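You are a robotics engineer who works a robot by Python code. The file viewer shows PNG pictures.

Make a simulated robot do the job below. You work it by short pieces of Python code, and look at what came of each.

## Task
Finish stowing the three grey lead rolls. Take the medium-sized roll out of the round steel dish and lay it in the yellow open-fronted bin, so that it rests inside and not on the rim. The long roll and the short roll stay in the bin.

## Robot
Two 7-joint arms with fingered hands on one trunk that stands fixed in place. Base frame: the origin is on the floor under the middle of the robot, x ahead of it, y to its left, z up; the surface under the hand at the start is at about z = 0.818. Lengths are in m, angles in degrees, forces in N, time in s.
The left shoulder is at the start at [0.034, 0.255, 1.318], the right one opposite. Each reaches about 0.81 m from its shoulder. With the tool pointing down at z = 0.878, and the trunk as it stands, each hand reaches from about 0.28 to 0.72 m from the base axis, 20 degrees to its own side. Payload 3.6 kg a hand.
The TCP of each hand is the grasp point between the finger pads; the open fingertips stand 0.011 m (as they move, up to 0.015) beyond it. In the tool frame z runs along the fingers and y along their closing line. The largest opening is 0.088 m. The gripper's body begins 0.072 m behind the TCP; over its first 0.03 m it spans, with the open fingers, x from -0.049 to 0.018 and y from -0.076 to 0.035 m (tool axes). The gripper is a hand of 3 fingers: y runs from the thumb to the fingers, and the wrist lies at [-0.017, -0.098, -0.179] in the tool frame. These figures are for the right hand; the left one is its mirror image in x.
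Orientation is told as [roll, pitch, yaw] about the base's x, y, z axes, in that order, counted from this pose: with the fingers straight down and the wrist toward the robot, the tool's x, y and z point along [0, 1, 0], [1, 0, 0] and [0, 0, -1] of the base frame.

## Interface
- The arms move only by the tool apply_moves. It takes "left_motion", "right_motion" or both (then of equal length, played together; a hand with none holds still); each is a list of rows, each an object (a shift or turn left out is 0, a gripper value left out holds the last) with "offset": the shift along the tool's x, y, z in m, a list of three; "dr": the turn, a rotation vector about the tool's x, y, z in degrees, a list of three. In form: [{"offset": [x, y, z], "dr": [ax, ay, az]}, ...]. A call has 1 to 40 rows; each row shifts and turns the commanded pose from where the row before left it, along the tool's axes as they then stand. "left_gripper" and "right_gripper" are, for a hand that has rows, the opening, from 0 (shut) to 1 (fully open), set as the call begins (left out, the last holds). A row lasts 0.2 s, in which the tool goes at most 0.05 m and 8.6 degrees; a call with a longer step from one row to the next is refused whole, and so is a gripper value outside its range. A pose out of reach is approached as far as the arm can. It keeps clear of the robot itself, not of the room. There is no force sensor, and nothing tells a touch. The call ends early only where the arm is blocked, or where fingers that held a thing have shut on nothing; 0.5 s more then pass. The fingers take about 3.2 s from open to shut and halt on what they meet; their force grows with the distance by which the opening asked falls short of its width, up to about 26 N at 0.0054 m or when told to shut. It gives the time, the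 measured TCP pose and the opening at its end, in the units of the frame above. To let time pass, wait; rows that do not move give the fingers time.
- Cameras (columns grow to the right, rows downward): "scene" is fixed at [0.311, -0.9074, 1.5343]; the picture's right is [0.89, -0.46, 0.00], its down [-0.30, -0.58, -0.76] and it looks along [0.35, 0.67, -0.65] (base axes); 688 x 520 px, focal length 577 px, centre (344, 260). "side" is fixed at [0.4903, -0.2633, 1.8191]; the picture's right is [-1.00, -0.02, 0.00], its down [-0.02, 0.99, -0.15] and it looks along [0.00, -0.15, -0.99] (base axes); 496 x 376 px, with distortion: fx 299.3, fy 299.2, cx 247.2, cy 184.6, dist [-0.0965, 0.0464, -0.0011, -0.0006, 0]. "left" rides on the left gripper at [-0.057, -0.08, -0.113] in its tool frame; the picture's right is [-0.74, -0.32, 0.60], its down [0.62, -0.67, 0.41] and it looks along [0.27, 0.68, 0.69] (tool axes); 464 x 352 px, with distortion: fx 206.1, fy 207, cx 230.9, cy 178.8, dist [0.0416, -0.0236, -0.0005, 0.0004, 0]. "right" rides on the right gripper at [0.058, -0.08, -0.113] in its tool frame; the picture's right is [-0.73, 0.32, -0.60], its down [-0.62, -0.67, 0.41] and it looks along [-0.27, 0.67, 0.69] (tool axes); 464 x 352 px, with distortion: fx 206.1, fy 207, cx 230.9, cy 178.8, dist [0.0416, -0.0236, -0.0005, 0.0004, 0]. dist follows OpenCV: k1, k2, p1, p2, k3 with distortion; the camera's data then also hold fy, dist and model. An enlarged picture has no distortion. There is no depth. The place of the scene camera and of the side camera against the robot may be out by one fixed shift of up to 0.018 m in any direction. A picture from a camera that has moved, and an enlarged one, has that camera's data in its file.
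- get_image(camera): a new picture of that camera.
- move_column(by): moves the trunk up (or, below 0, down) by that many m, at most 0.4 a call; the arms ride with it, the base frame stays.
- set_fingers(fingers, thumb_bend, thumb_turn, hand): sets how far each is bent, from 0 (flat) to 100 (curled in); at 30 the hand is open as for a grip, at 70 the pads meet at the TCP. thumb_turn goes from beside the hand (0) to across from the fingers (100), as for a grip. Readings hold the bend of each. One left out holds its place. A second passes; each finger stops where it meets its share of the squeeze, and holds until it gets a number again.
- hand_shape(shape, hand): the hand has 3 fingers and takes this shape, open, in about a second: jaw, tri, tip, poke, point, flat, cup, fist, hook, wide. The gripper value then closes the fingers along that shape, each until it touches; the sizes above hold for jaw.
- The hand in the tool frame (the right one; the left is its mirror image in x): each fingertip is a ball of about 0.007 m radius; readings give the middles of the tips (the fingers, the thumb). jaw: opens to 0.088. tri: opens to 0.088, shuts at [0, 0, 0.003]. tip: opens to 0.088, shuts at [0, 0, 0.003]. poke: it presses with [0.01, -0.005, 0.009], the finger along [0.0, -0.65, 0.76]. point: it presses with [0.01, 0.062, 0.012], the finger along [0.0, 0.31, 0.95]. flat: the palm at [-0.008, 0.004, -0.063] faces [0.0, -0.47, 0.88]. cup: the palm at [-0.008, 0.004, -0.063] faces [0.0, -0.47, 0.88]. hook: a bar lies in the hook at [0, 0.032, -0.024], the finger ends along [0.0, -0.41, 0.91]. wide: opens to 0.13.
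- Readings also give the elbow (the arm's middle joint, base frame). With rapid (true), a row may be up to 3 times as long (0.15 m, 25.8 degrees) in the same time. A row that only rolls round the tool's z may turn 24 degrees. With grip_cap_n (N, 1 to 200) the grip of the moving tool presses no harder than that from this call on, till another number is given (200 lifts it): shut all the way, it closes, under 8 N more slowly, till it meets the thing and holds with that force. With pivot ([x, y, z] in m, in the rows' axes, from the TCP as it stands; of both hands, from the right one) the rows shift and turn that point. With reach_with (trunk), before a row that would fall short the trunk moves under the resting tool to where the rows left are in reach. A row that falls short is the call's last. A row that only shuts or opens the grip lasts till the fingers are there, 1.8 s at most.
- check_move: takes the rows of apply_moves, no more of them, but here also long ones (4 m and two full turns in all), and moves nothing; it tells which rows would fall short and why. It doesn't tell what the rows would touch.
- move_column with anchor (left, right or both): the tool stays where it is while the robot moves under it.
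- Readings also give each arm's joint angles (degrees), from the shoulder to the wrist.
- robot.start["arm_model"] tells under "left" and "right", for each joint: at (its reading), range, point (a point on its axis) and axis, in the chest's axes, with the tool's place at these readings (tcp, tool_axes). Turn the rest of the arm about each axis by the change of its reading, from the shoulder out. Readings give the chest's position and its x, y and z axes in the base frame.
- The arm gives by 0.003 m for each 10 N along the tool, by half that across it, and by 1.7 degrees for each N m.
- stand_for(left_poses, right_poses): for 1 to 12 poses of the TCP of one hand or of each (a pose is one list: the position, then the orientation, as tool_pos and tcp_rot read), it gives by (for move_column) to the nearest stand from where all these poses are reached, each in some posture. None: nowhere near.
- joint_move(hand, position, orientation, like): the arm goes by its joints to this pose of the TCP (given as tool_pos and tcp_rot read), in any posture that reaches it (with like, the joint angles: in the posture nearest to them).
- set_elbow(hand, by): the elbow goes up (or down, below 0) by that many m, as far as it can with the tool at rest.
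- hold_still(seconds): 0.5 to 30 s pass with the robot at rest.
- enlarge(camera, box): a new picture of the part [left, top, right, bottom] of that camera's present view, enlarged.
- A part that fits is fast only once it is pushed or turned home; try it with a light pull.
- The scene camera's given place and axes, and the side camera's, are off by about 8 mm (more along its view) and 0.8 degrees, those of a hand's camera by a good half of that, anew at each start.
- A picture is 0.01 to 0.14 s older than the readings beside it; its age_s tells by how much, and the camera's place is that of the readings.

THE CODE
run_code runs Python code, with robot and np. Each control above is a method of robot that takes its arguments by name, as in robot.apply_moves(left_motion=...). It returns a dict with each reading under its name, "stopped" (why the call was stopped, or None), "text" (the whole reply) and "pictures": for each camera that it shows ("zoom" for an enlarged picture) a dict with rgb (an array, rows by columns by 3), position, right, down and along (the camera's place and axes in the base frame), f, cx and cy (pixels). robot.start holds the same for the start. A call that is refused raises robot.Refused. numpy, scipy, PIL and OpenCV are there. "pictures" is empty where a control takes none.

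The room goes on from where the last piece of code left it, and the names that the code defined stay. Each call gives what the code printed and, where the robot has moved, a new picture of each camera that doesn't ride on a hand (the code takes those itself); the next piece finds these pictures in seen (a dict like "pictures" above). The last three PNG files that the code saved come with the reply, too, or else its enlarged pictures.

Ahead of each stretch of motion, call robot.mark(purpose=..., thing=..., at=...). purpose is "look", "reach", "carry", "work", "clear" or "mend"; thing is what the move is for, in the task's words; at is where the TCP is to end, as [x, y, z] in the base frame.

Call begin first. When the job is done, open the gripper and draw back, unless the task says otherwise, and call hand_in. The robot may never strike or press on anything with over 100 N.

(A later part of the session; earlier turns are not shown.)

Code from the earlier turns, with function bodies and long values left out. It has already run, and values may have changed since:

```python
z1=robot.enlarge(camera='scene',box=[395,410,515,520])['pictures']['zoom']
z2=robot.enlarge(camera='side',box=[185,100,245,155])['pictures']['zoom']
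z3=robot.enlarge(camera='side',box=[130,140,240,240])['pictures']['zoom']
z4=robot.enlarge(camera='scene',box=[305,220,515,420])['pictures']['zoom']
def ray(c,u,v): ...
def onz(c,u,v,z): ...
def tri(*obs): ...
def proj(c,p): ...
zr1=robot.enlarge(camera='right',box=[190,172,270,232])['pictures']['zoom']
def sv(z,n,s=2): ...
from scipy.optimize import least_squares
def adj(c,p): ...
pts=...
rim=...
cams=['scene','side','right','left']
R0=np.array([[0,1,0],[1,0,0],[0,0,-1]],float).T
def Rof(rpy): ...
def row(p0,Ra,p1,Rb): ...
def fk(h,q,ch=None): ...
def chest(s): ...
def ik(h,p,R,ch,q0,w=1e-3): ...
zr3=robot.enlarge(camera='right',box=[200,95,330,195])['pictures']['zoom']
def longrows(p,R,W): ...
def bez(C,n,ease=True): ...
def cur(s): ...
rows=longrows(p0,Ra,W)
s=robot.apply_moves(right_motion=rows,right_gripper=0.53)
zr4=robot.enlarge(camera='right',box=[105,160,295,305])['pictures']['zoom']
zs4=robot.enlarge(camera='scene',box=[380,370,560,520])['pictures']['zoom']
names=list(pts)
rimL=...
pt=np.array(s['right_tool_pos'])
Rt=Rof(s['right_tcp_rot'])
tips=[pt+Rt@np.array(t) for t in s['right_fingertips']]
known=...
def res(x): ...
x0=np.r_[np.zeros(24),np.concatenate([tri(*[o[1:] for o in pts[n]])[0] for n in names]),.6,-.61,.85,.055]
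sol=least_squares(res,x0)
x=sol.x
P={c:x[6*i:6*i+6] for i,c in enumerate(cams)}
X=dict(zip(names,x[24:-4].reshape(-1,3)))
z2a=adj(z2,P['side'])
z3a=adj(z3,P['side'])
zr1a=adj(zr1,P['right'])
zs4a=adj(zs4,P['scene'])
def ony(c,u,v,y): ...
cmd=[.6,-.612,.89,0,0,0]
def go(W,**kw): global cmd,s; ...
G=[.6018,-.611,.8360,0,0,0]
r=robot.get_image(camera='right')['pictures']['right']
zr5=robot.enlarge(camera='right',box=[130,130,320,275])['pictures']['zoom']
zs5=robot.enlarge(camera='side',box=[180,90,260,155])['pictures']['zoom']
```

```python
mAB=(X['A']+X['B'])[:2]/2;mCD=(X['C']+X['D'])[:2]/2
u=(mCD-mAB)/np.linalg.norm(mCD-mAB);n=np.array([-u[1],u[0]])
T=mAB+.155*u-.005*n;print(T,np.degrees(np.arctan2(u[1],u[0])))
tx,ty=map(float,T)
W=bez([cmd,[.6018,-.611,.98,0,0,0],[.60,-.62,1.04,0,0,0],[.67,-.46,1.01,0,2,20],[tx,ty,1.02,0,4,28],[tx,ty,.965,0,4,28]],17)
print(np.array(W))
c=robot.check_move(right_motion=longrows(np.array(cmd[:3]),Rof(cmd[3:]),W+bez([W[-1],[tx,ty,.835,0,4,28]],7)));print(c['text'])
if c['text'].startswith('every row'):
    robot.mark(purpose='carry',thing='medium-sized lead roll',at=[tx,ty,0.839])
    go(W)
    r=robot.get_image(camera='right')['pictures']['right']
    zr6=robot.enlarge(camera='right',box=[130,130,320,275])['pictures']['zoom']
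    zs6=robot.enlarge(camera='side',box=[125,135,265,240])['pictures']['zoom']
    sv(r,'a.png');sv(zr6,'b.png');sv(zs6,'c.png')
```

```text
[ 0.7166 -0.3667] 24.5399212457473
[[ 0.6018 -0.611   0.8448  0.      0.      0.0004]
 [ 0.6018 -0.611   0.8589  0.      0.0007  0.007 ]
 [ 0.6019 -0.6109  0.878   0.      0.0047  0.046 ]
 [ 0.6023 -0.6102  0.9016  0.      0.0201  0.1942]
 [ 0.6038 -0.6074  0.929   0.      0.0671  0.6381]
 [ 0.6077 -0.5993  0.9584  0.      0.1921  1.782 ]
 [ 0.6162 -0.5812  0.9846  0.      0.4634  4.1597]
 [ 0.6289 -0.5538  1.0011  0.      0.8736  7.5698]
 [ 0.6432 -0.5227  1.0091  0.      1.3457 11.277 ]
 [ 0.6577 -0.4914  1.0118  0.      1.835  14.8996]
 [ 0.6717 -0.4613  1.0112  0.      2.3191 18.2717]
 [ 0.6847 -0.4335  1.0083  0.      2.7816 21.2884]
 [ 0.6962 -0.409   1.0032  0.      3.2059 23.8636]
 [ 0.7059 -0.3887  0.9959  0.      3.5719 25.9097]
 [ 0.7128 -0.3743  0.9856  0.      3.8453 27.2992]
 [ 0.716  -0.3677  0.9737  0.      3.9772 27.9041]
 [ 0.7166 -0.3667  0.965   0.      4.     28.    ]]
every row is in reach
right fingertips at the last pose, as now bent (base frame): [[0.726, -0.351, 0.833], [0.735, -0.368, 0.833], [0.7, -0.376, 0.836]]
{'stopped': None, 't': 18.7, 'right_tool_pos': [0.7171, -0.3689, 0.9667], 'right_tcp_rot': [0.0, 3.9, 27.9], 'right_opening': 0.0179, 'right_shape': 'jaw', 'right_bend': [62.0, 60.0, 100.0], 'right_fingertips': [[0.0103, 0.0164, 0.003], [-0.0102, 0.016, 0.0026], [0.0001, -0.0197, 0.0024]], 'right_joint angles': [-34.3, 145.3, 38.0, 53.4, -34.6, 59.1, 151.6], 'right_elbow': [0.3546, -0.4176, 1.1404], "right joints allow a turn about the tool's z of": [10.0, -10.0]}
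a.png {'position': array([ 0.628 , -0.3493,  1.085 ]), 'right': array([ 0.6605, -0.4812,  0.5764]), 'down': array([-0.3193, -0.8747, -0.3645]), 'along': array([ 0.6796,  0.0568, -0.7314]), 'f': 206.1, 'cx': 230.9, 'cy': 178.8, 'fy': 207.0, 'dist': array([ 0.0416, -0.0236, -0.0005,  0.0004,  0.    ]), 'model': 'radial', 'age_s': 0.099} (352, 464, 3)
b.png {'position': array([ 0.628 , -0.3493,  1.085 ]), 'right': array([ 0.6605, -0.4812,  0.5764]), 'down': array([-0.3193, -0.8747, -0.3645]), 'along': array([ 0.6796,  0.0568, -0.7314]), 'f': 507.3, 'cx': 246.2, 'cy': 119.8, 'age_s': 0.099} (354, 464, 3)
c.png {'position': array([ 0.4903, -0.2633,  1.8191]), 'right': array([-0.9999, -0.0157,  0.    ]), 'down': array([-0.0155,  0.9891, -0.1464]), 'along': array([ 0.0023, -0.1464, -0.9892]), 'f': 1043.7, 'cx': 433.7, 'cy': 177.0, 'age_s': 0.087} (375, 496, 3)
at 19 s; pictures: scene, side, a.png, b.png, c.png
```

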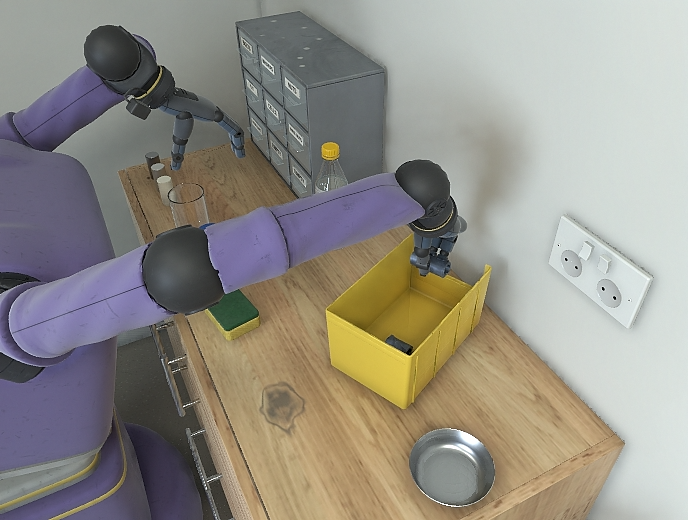

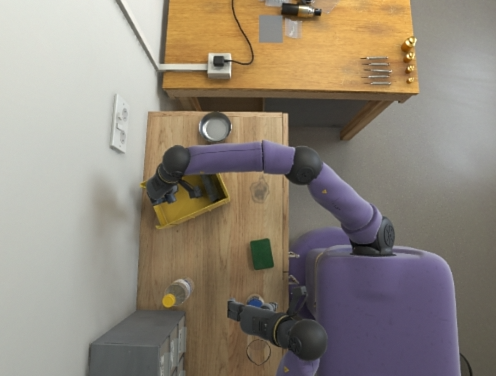

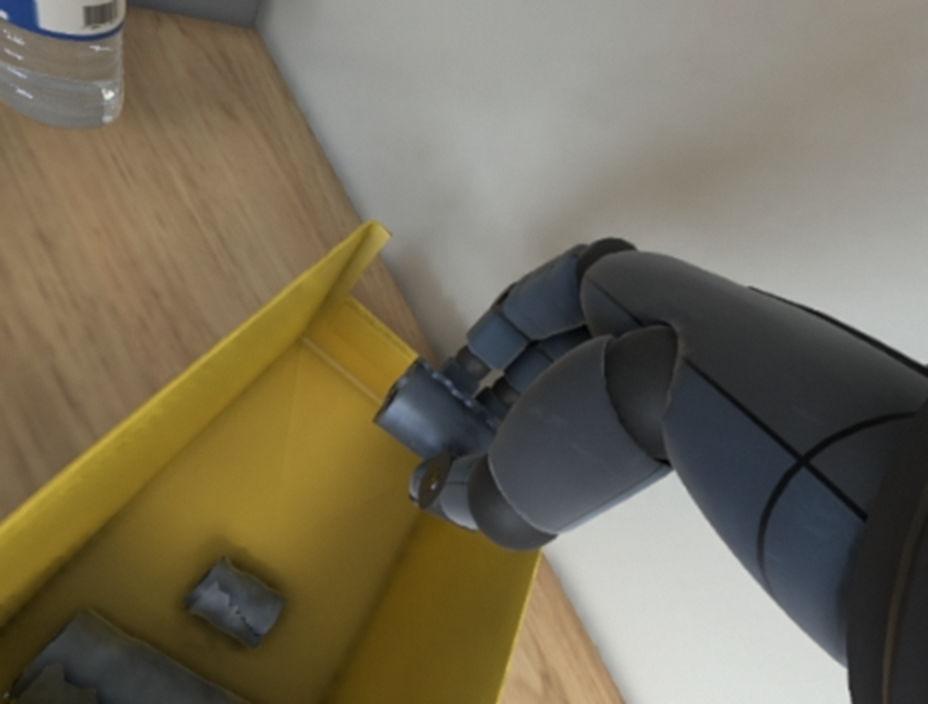

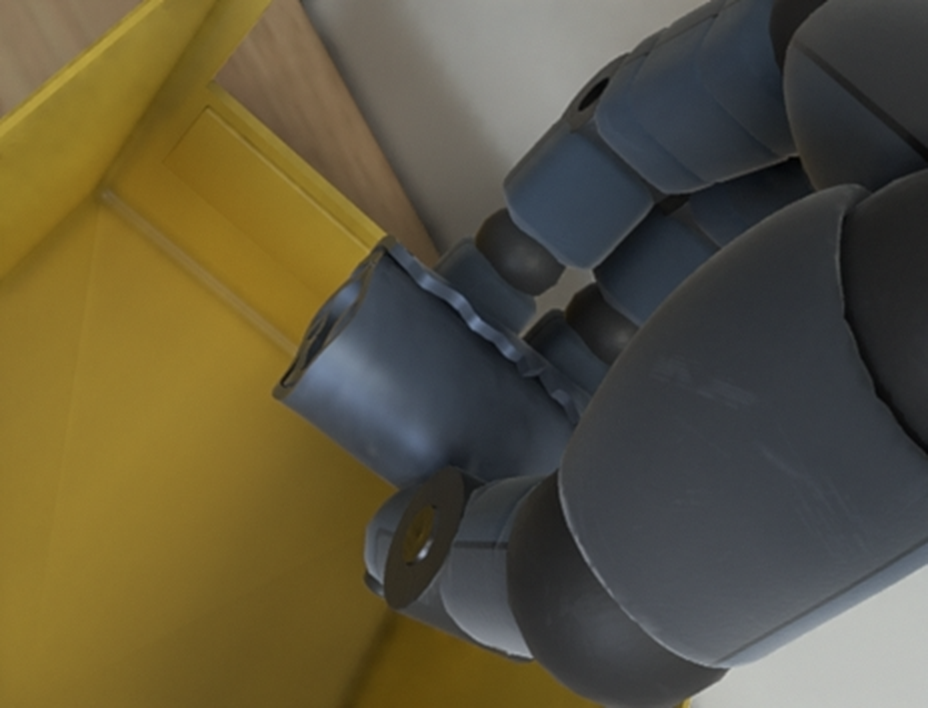

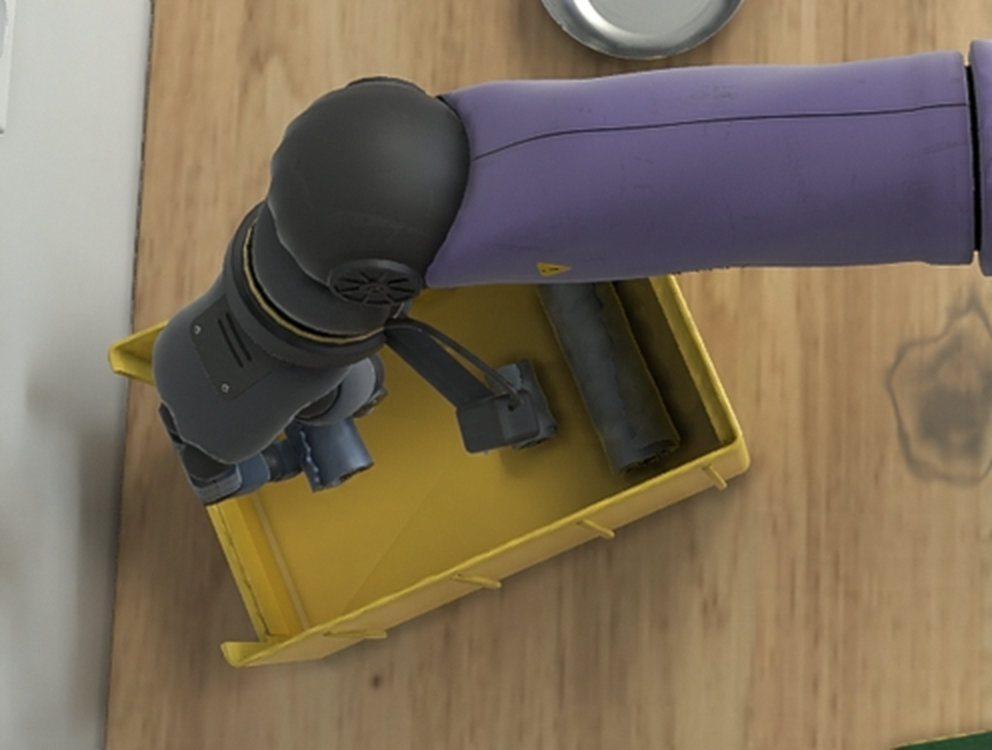

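```python
def adjr(c,s):
    Q=Rof(s['right_tcp_rot'])@R0.T
    return adj(c,np.r_[Q@P['right'][:3],Q@P['right'][3:]])
ra=adjr(r,s);zr6a=adjr(zr6,s);z4a=adj(z4,P['scene']);zs6a=adj(zs6,P['side'])
def B(p):return np.r_[(p[:2]-mAB)@u,(p[:2]-mAB)@n,p[2]]
p,e=tri((zr6a,51,98),(z4a,344,181));print('floor corner',B(p),e)
p,e=tri((ra,186,111),(z4a,355,35),(z3a,144,331));print('C',B(p),e)
p,e=tri((ra,118,301),(z4a,316,322),(z3a,298,192));print('short',B(p),e)
for uv in[(0,262),(100,181),(270,277),(251,350)]:print('rim',B(onz(ra,*uv,.942)))
for uv in[(113,279),(143,300)]:print('short edge',B(onz(ra,*uv,.834)))
pt=np.array(s['right_tool_pos']);Rt=Rof(s['right_tcp_rot']);pt[2]=.839
for q in[(0,0,0),(.058,-.08,-.113),(.072,-.09,-.11),(-.049,-.076,-.102),(-.057,-.06,-.125),(-.047,.03,-.07),(0,-.042,-.015),(0,.056,-.035)]:print(q,B(pt+Rt@np.array(q)))
```

```text
floor corner [0.2247 0.0667 0.8188] [np.float64(0.0010297610059036256), np.float64(0.0010297610059035148)]
C [0.2306 0.0718 0.941 ] [np.float64(0.000813057299314415), np.float64(0.00011299358081854852), np.float64(0.0008022970089769964)]
short [ 0.0881 -0.0004  0.8395] [np.float64(0.0008379442673922571), np.float64(0.0003726614223568962), np.float64(0.0008108600250473492)]
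rim [0.0745 0.0734 0.942 ]
rim [0.1306 0.0727 0.942 ]
rim [ 0.1539 -0.076   0.942 ]
rim [ 0.1021 -0.0778  0.942 ]
short edge [0.1008 0.0161 0.834 ]
short edge [ 0.0998 -0.0208  0.834 ]
(0, 0, 0) [ 0.1545 -0.0073  0.839 ]
(0.058, -0.08, -0.113) [0.0791 0.0464 0.9572]
(0.072, -0.09, -0.11) [0.0681 0.0598 0.9549]
(-0.049, -0.076, -0.102) [ 0.0886 -0.0602  0.9459]
(-0.057, -0.06, -0.125) [ 0.1066 -0.0672  0.9678]
(-0.047, 0.03, -0.07) [ 0.1919 -0.0521  0.9068]
(0, -0.042, -0.015) [ 0.1137 -0.0097  0.8568]
(0, 0.056, -0.035) [ 0.2127 -0.0038  0.8701]
at 19 s; pictures: none, as the robot has not moved
```

```python
T2=T+.001*n+.001*u;tx,ty=map(float,T2)
Pl=[tx,ty,.8355,0,4,28]
go(bez([cmd,Pl],8)+[Pl])
r=robot.get_image(camera='right')['pictures']['right']
zr7=robot.enlarge(camera='right',box=[130,130,320,275])['pictures']['zoom']
zs7=robot.enlarge(camera='side',box=[125,135,265,240])['pictures']['zoom']
sv(r,'a.png');sv(zr7,'b.png');sv(zs7,'c.png')
```

```text
{'stopped': None, 't': 20.7, 'right_tool_pos': [0.7175, -0.3649, 0.8372], 'right_tcp_rot': [0.0, 3.8, 28.0], 'right_opening': 0.0178, 'right_shape': 'jaw', 'right_bend': [62.0, 60.0, 100.0], 'right_fingertips': [[0.0103, 0.0164, 0.003], [-0.0102, 0.016, 0.0026], [0.0001, -0.0197, 0.0024]], 'right_joint angles': [-43.5, 141.2, 36.0, 64.3, -37.2, 41.4, 151.5], 'right_elbow': [0.3615, -0.4377, 1.0979], "right joints allow a turn about the tool's z of": [10.0, -30.0]}
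a.png {'position': array([ 0.6269, -0.3473,  0.9549]), 'right': array([ 0.6606, -0.4809,  0.5766]), 'down': array([-0.3178, -0.8749, -0.3654]), 'along': array([ 0.6802,  0.0582, -0.7308]), 'f': 206.1, 'cx': 230.9, 'cy': 178.8, 'fy': 207.0, 'dist': array([ 0.0416, -0.0236, -0.0005,  0.0004,  0.    ]), 'model': 'radial', 'age_s': 0.093} (352, 464, 3)
b.png {'position': array([ 0.6269, -0.3473,  0.9549]), 'right': array([ 0.6606, -0.4809,  0.5766]), 'down': array([-0.3178, -0.8749, -0.3654]), 'along': array([ 0.6802,  0.0582, -0.7308]), 'f': 507.3, 'cx': 246.2, 'cy': 119.8, 'age_s': 0.093} (354, 464, 3)
c.png {'position': array([ 0.4903, -0.2633,  1.8191]), 'right': array([-0.9999, -0.0157,  0.    ]), 'down': array([-0.0155,  0.9891, -0.1464]), 'along': array([ 0.0023, -0.1464, -0.9892]), 'f': 1043.7, 'cx': 433.7, 'cy': 177.0, 'age_s': 0.081} (375, 496, 3)
at 21 s; pictures: scene, side, a.png, b.png, c.png
```

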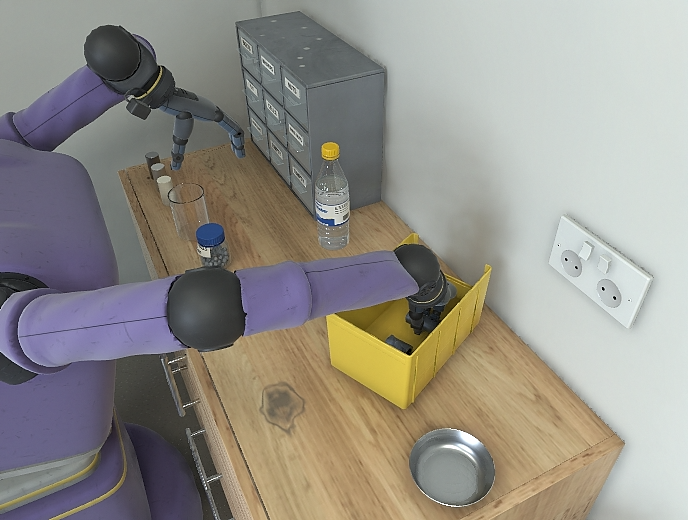

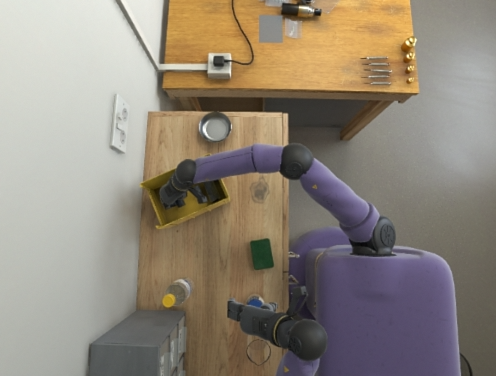

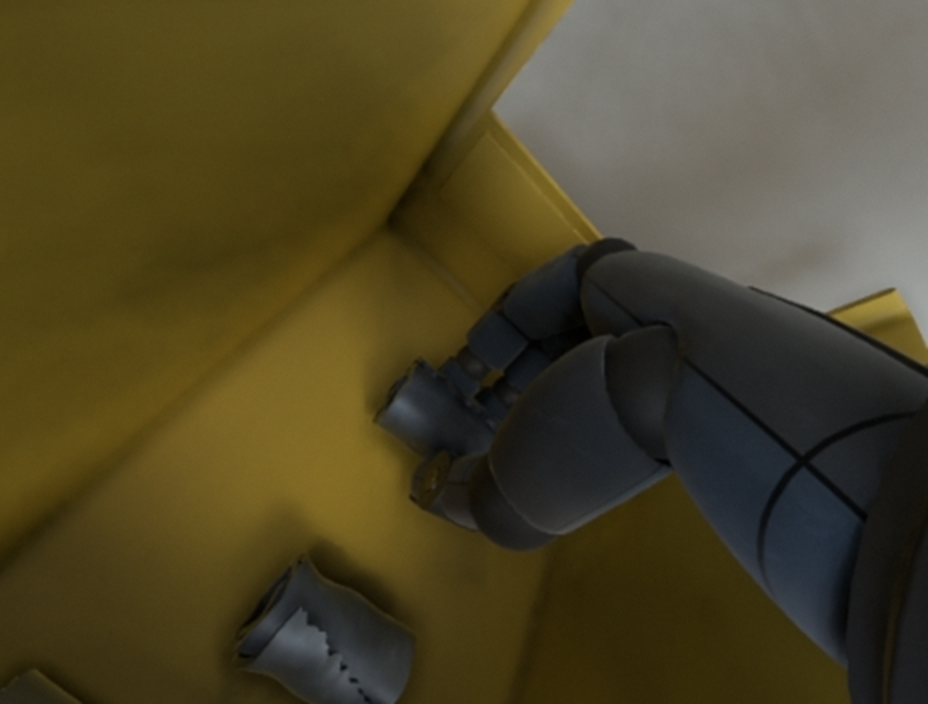

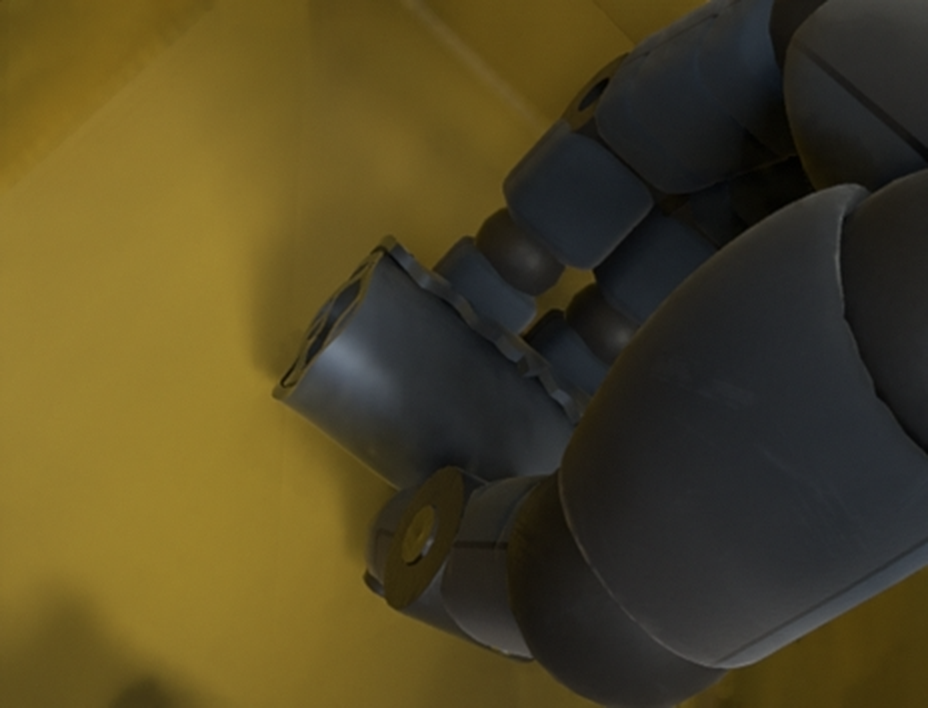

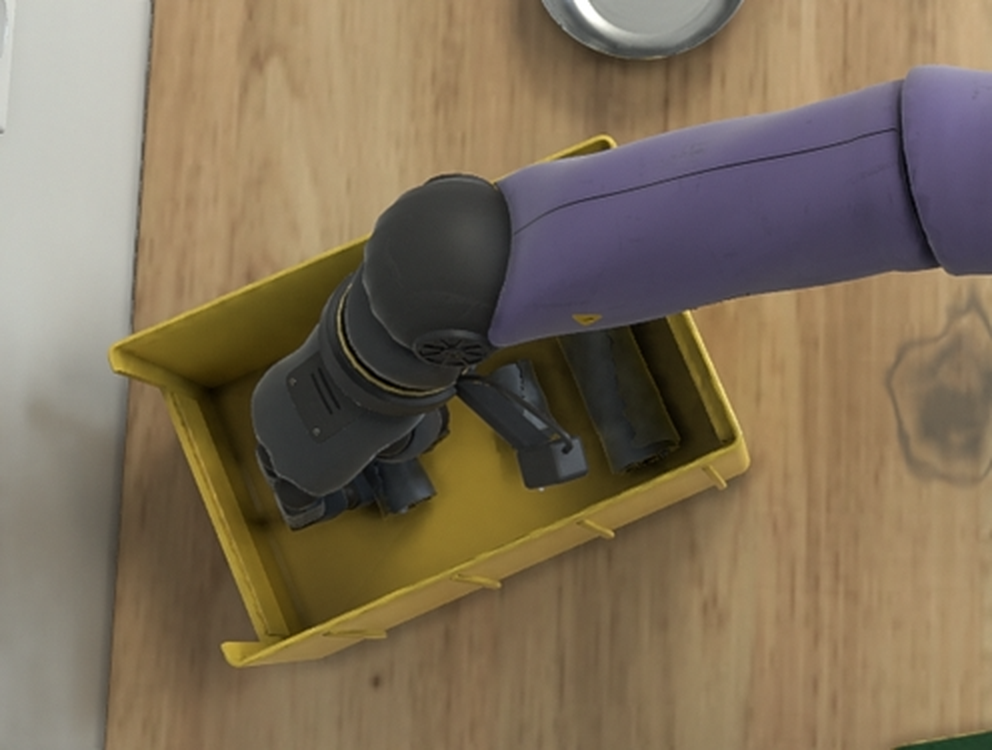

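```python
E=[.56,-.45,1.04,0,0,12]
W=bez([cmd,[tx,ty,.98,0,4,28],[tx,ty,1.02,0,4,28],[tx-.02,ty-.01,1.04,0,3,26],E],13)
print(np.array(W))
c=robot.check_move(right_motion=longrows(np.array(cmd[:3]),Rof(cmd[3:]),W));print(c['text'])
robot.mark(purpose='clear',thing='medium-sized lead roll',at=E[:3])
go([cmd],right_gripper=0.45)
if c['text'].startswith('every row') and s['right_opening']>.035:
    go(W,right_gripper=1.0)
zs8=robot.enlarge(camera='side',box=[125,105,265,240])['pictures']['zoom']
zs9=robot.enlarge(camera='scene',box=[305,220,515,420])['pictures']['zoom']
r=robot.get_image(camera='right')['pictures']['right']
sv(r,'a.png');sv(zs8,'b.png');sv(zs9,'c.png',1)
```

```text
[[ 0.7171 -0.3653  0.8458  0.      4.     28.    ]
 [ 0.7171 -0.3653  0.8634  0.      3.9995 27.9989]
 [ 0.717  -0.3654  0.8876  0.      3.9959 27.9911]
 [ 0.7166 -0.3656  0.9173  0.      3.9803 27.9538]
 [ 0.7152 -0.3663  0.9513  0.      3.9234 27.8058]
 [ 0.7096 -0.3693  0.9873  0.      3.7305 27.2416]
 [ 0.691  -0.3791  1.0177  0.      3.1709 25.3603]
 [ 0.6614 -0.395   1.0315  0.      2.3747 22.3417]
 [ 0.6318 -0.411   1.0368  0.      1.6423 19.331 ]
 [ 0.6057 -0.4251  1.0389  0.      1.0271 16.6685]
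 [ 0.5845 -0.4367  1.0397  0.      0.5432 14.5012]
 [ 0.5691 -0.4451  1.04    0.      0.1993 12.9256]
 [ 0.56   -0.45    1.04    0.      0.     12.    ]]
every row is in reach
right fingertips at the last pose, as now bent (base frame): [[0.573, -0.436, 1.039], [0.577, -0.456, 1.039], [0.541, -0.453, 1.04]]
{'stopped': None, 't': 21.9, 'right_tool_pos': [0.718, -0.3661, 0.8378], 'right_tcp_rot': [0.0, 3.8, 28.0], 'right_opening': 0.04, 'right_shape': 'jaw', 'right_bend': [51.0, 52.0, 100.0], 'right_fingertips': [[0.0095, 0.0288, 0.0039], [-0.0095, 0.0278, 0.0038], [-0.0002, -0.0291, 0.0028]], 'right_joint angles': [-43.7, 141.2, 36.1, 63.9, -37.1, 41.6, 151.3], 'right_elbow': [0.3661, -0.4357, 1.0979], "right joints allow a turn about the tool's z of": [10.0, -30.0]}
{'stopped': None, 't': 24.9, 'right_tool_pos': [0.558, -0.4502, 1.0408], 'right_tcp_rot': [0.1, -0.1, 11.8], 'right_opening': 0.0879, 'right_shape': 'jaw', 'right_bend': [30.0, 30.0, 98.0], 'right_fingertips': [[0.01, 0.051, 0.0046], [-0.0102, 0.0508, 0.0037], [-0.0004, -0.0525, 0.0001]], 'right_joint angles': [13.8, 129.8, 8.1, 90.9, -45.9, 55.3, 172.7], 'right_elbow': [0.1713, -0.4938, 1.1918], "right joints allow a turn about the tool's z of": [10.0, -80.0]}
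a.png {'position': array([ 0.4688, -0.4097,  1.1539]), 'right': array([ 0.4616, -0.6536,  0.5998]), 'down': array([-0.5221, -0.7468, -0.4119]), 'along': array([ 0.7171, -0.1232, -0.686 ]), 'f': 206.1, 'cx': 230.9, 'cy': 178.8, 'fy': 207.0, 'dist': array([ 0.0416, -0.0236, -0.0005,  0.0004,  0.    ]), 'model': 'radial', 'age_s': 0.082} (352, 464, 3)
b.png {'position': array([ 0.4903, -0.2633,  1.8191]), 'right': array([-0.9999, -0.0157,  0.    ]), 'down': array([-0.0155,  0.9891, -0.1464]), 'along': array([ 0.0023, -0.1464, -0.9892]), 'f': 816.3, 'cx': 393.4, 'cy': 221.1, 'age_s': 0.103} (375, 496, 3)
c.png {'position': array([ 0.311 , -0.9074,  1.5343]), 'right': array([ 0.8864, -0.4629,  0.    ]), 'down': array([-0.3006, -0.5756, -0.7605]), 'along': array([ 0.352 ,  0.6741, -0.6494]), 'f': 1499.3, 'cx': 172.4, 'cy': 104.0, 'age_s': 0.092} (520, 688, 3)
at 25 s; pictures: scene, side, a.png, b.png, c.png
```

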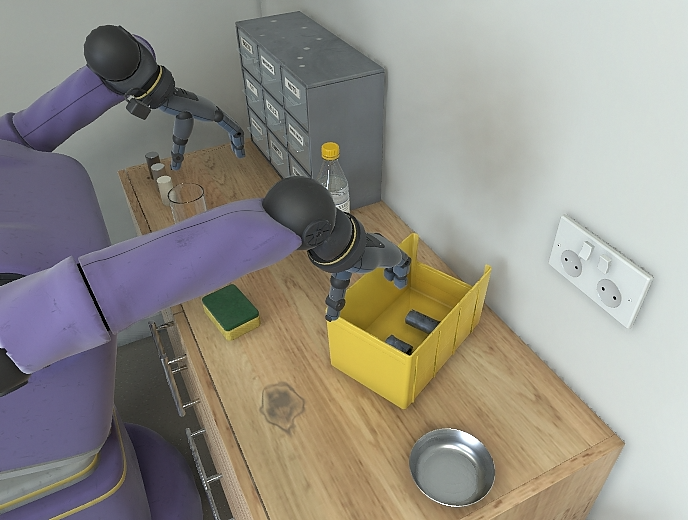

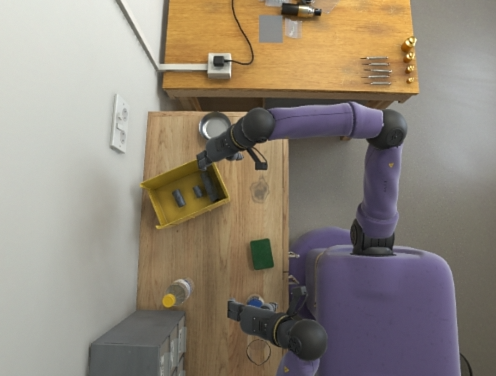

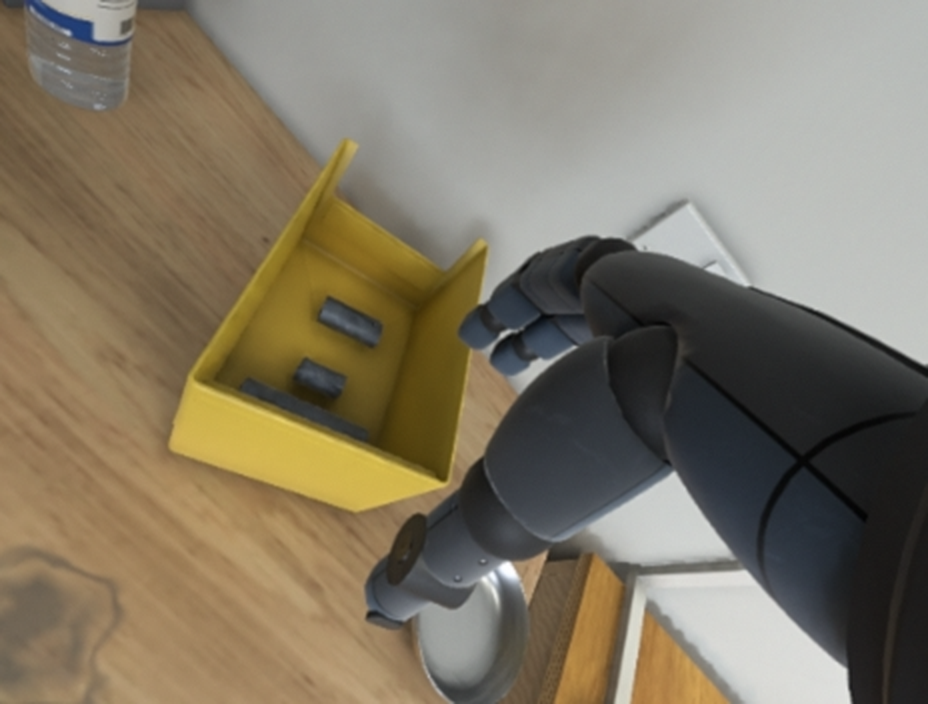

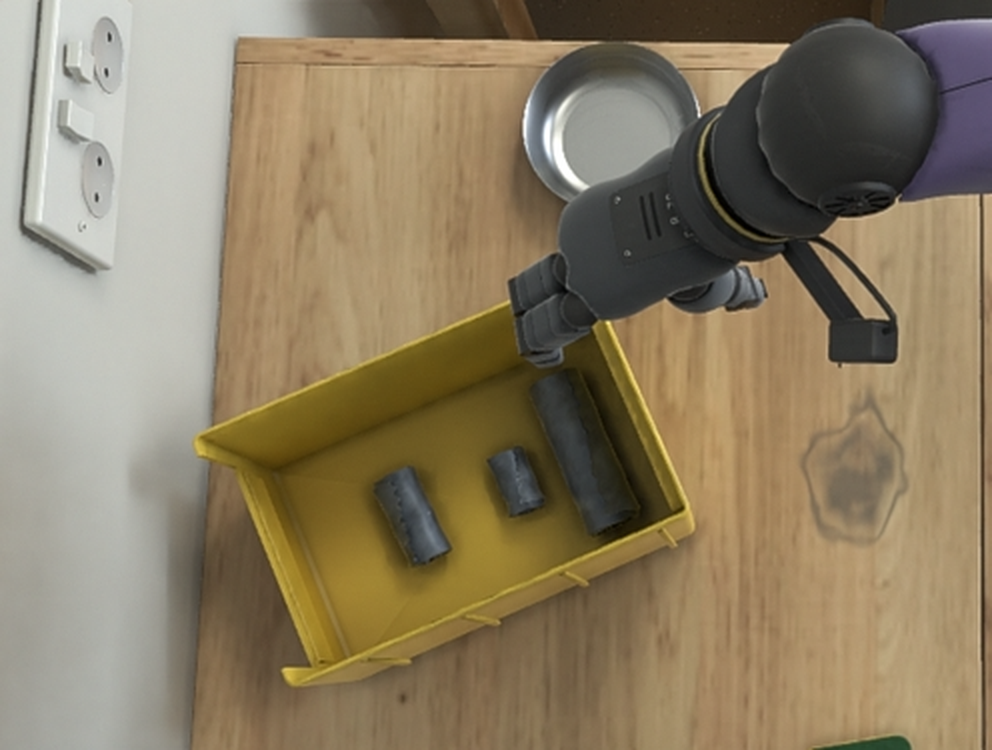

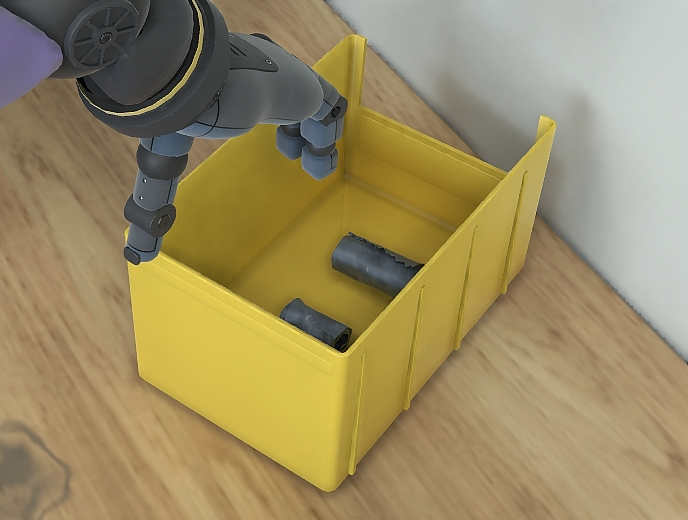

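Request:
hand_in()

```text
Handed in.
```

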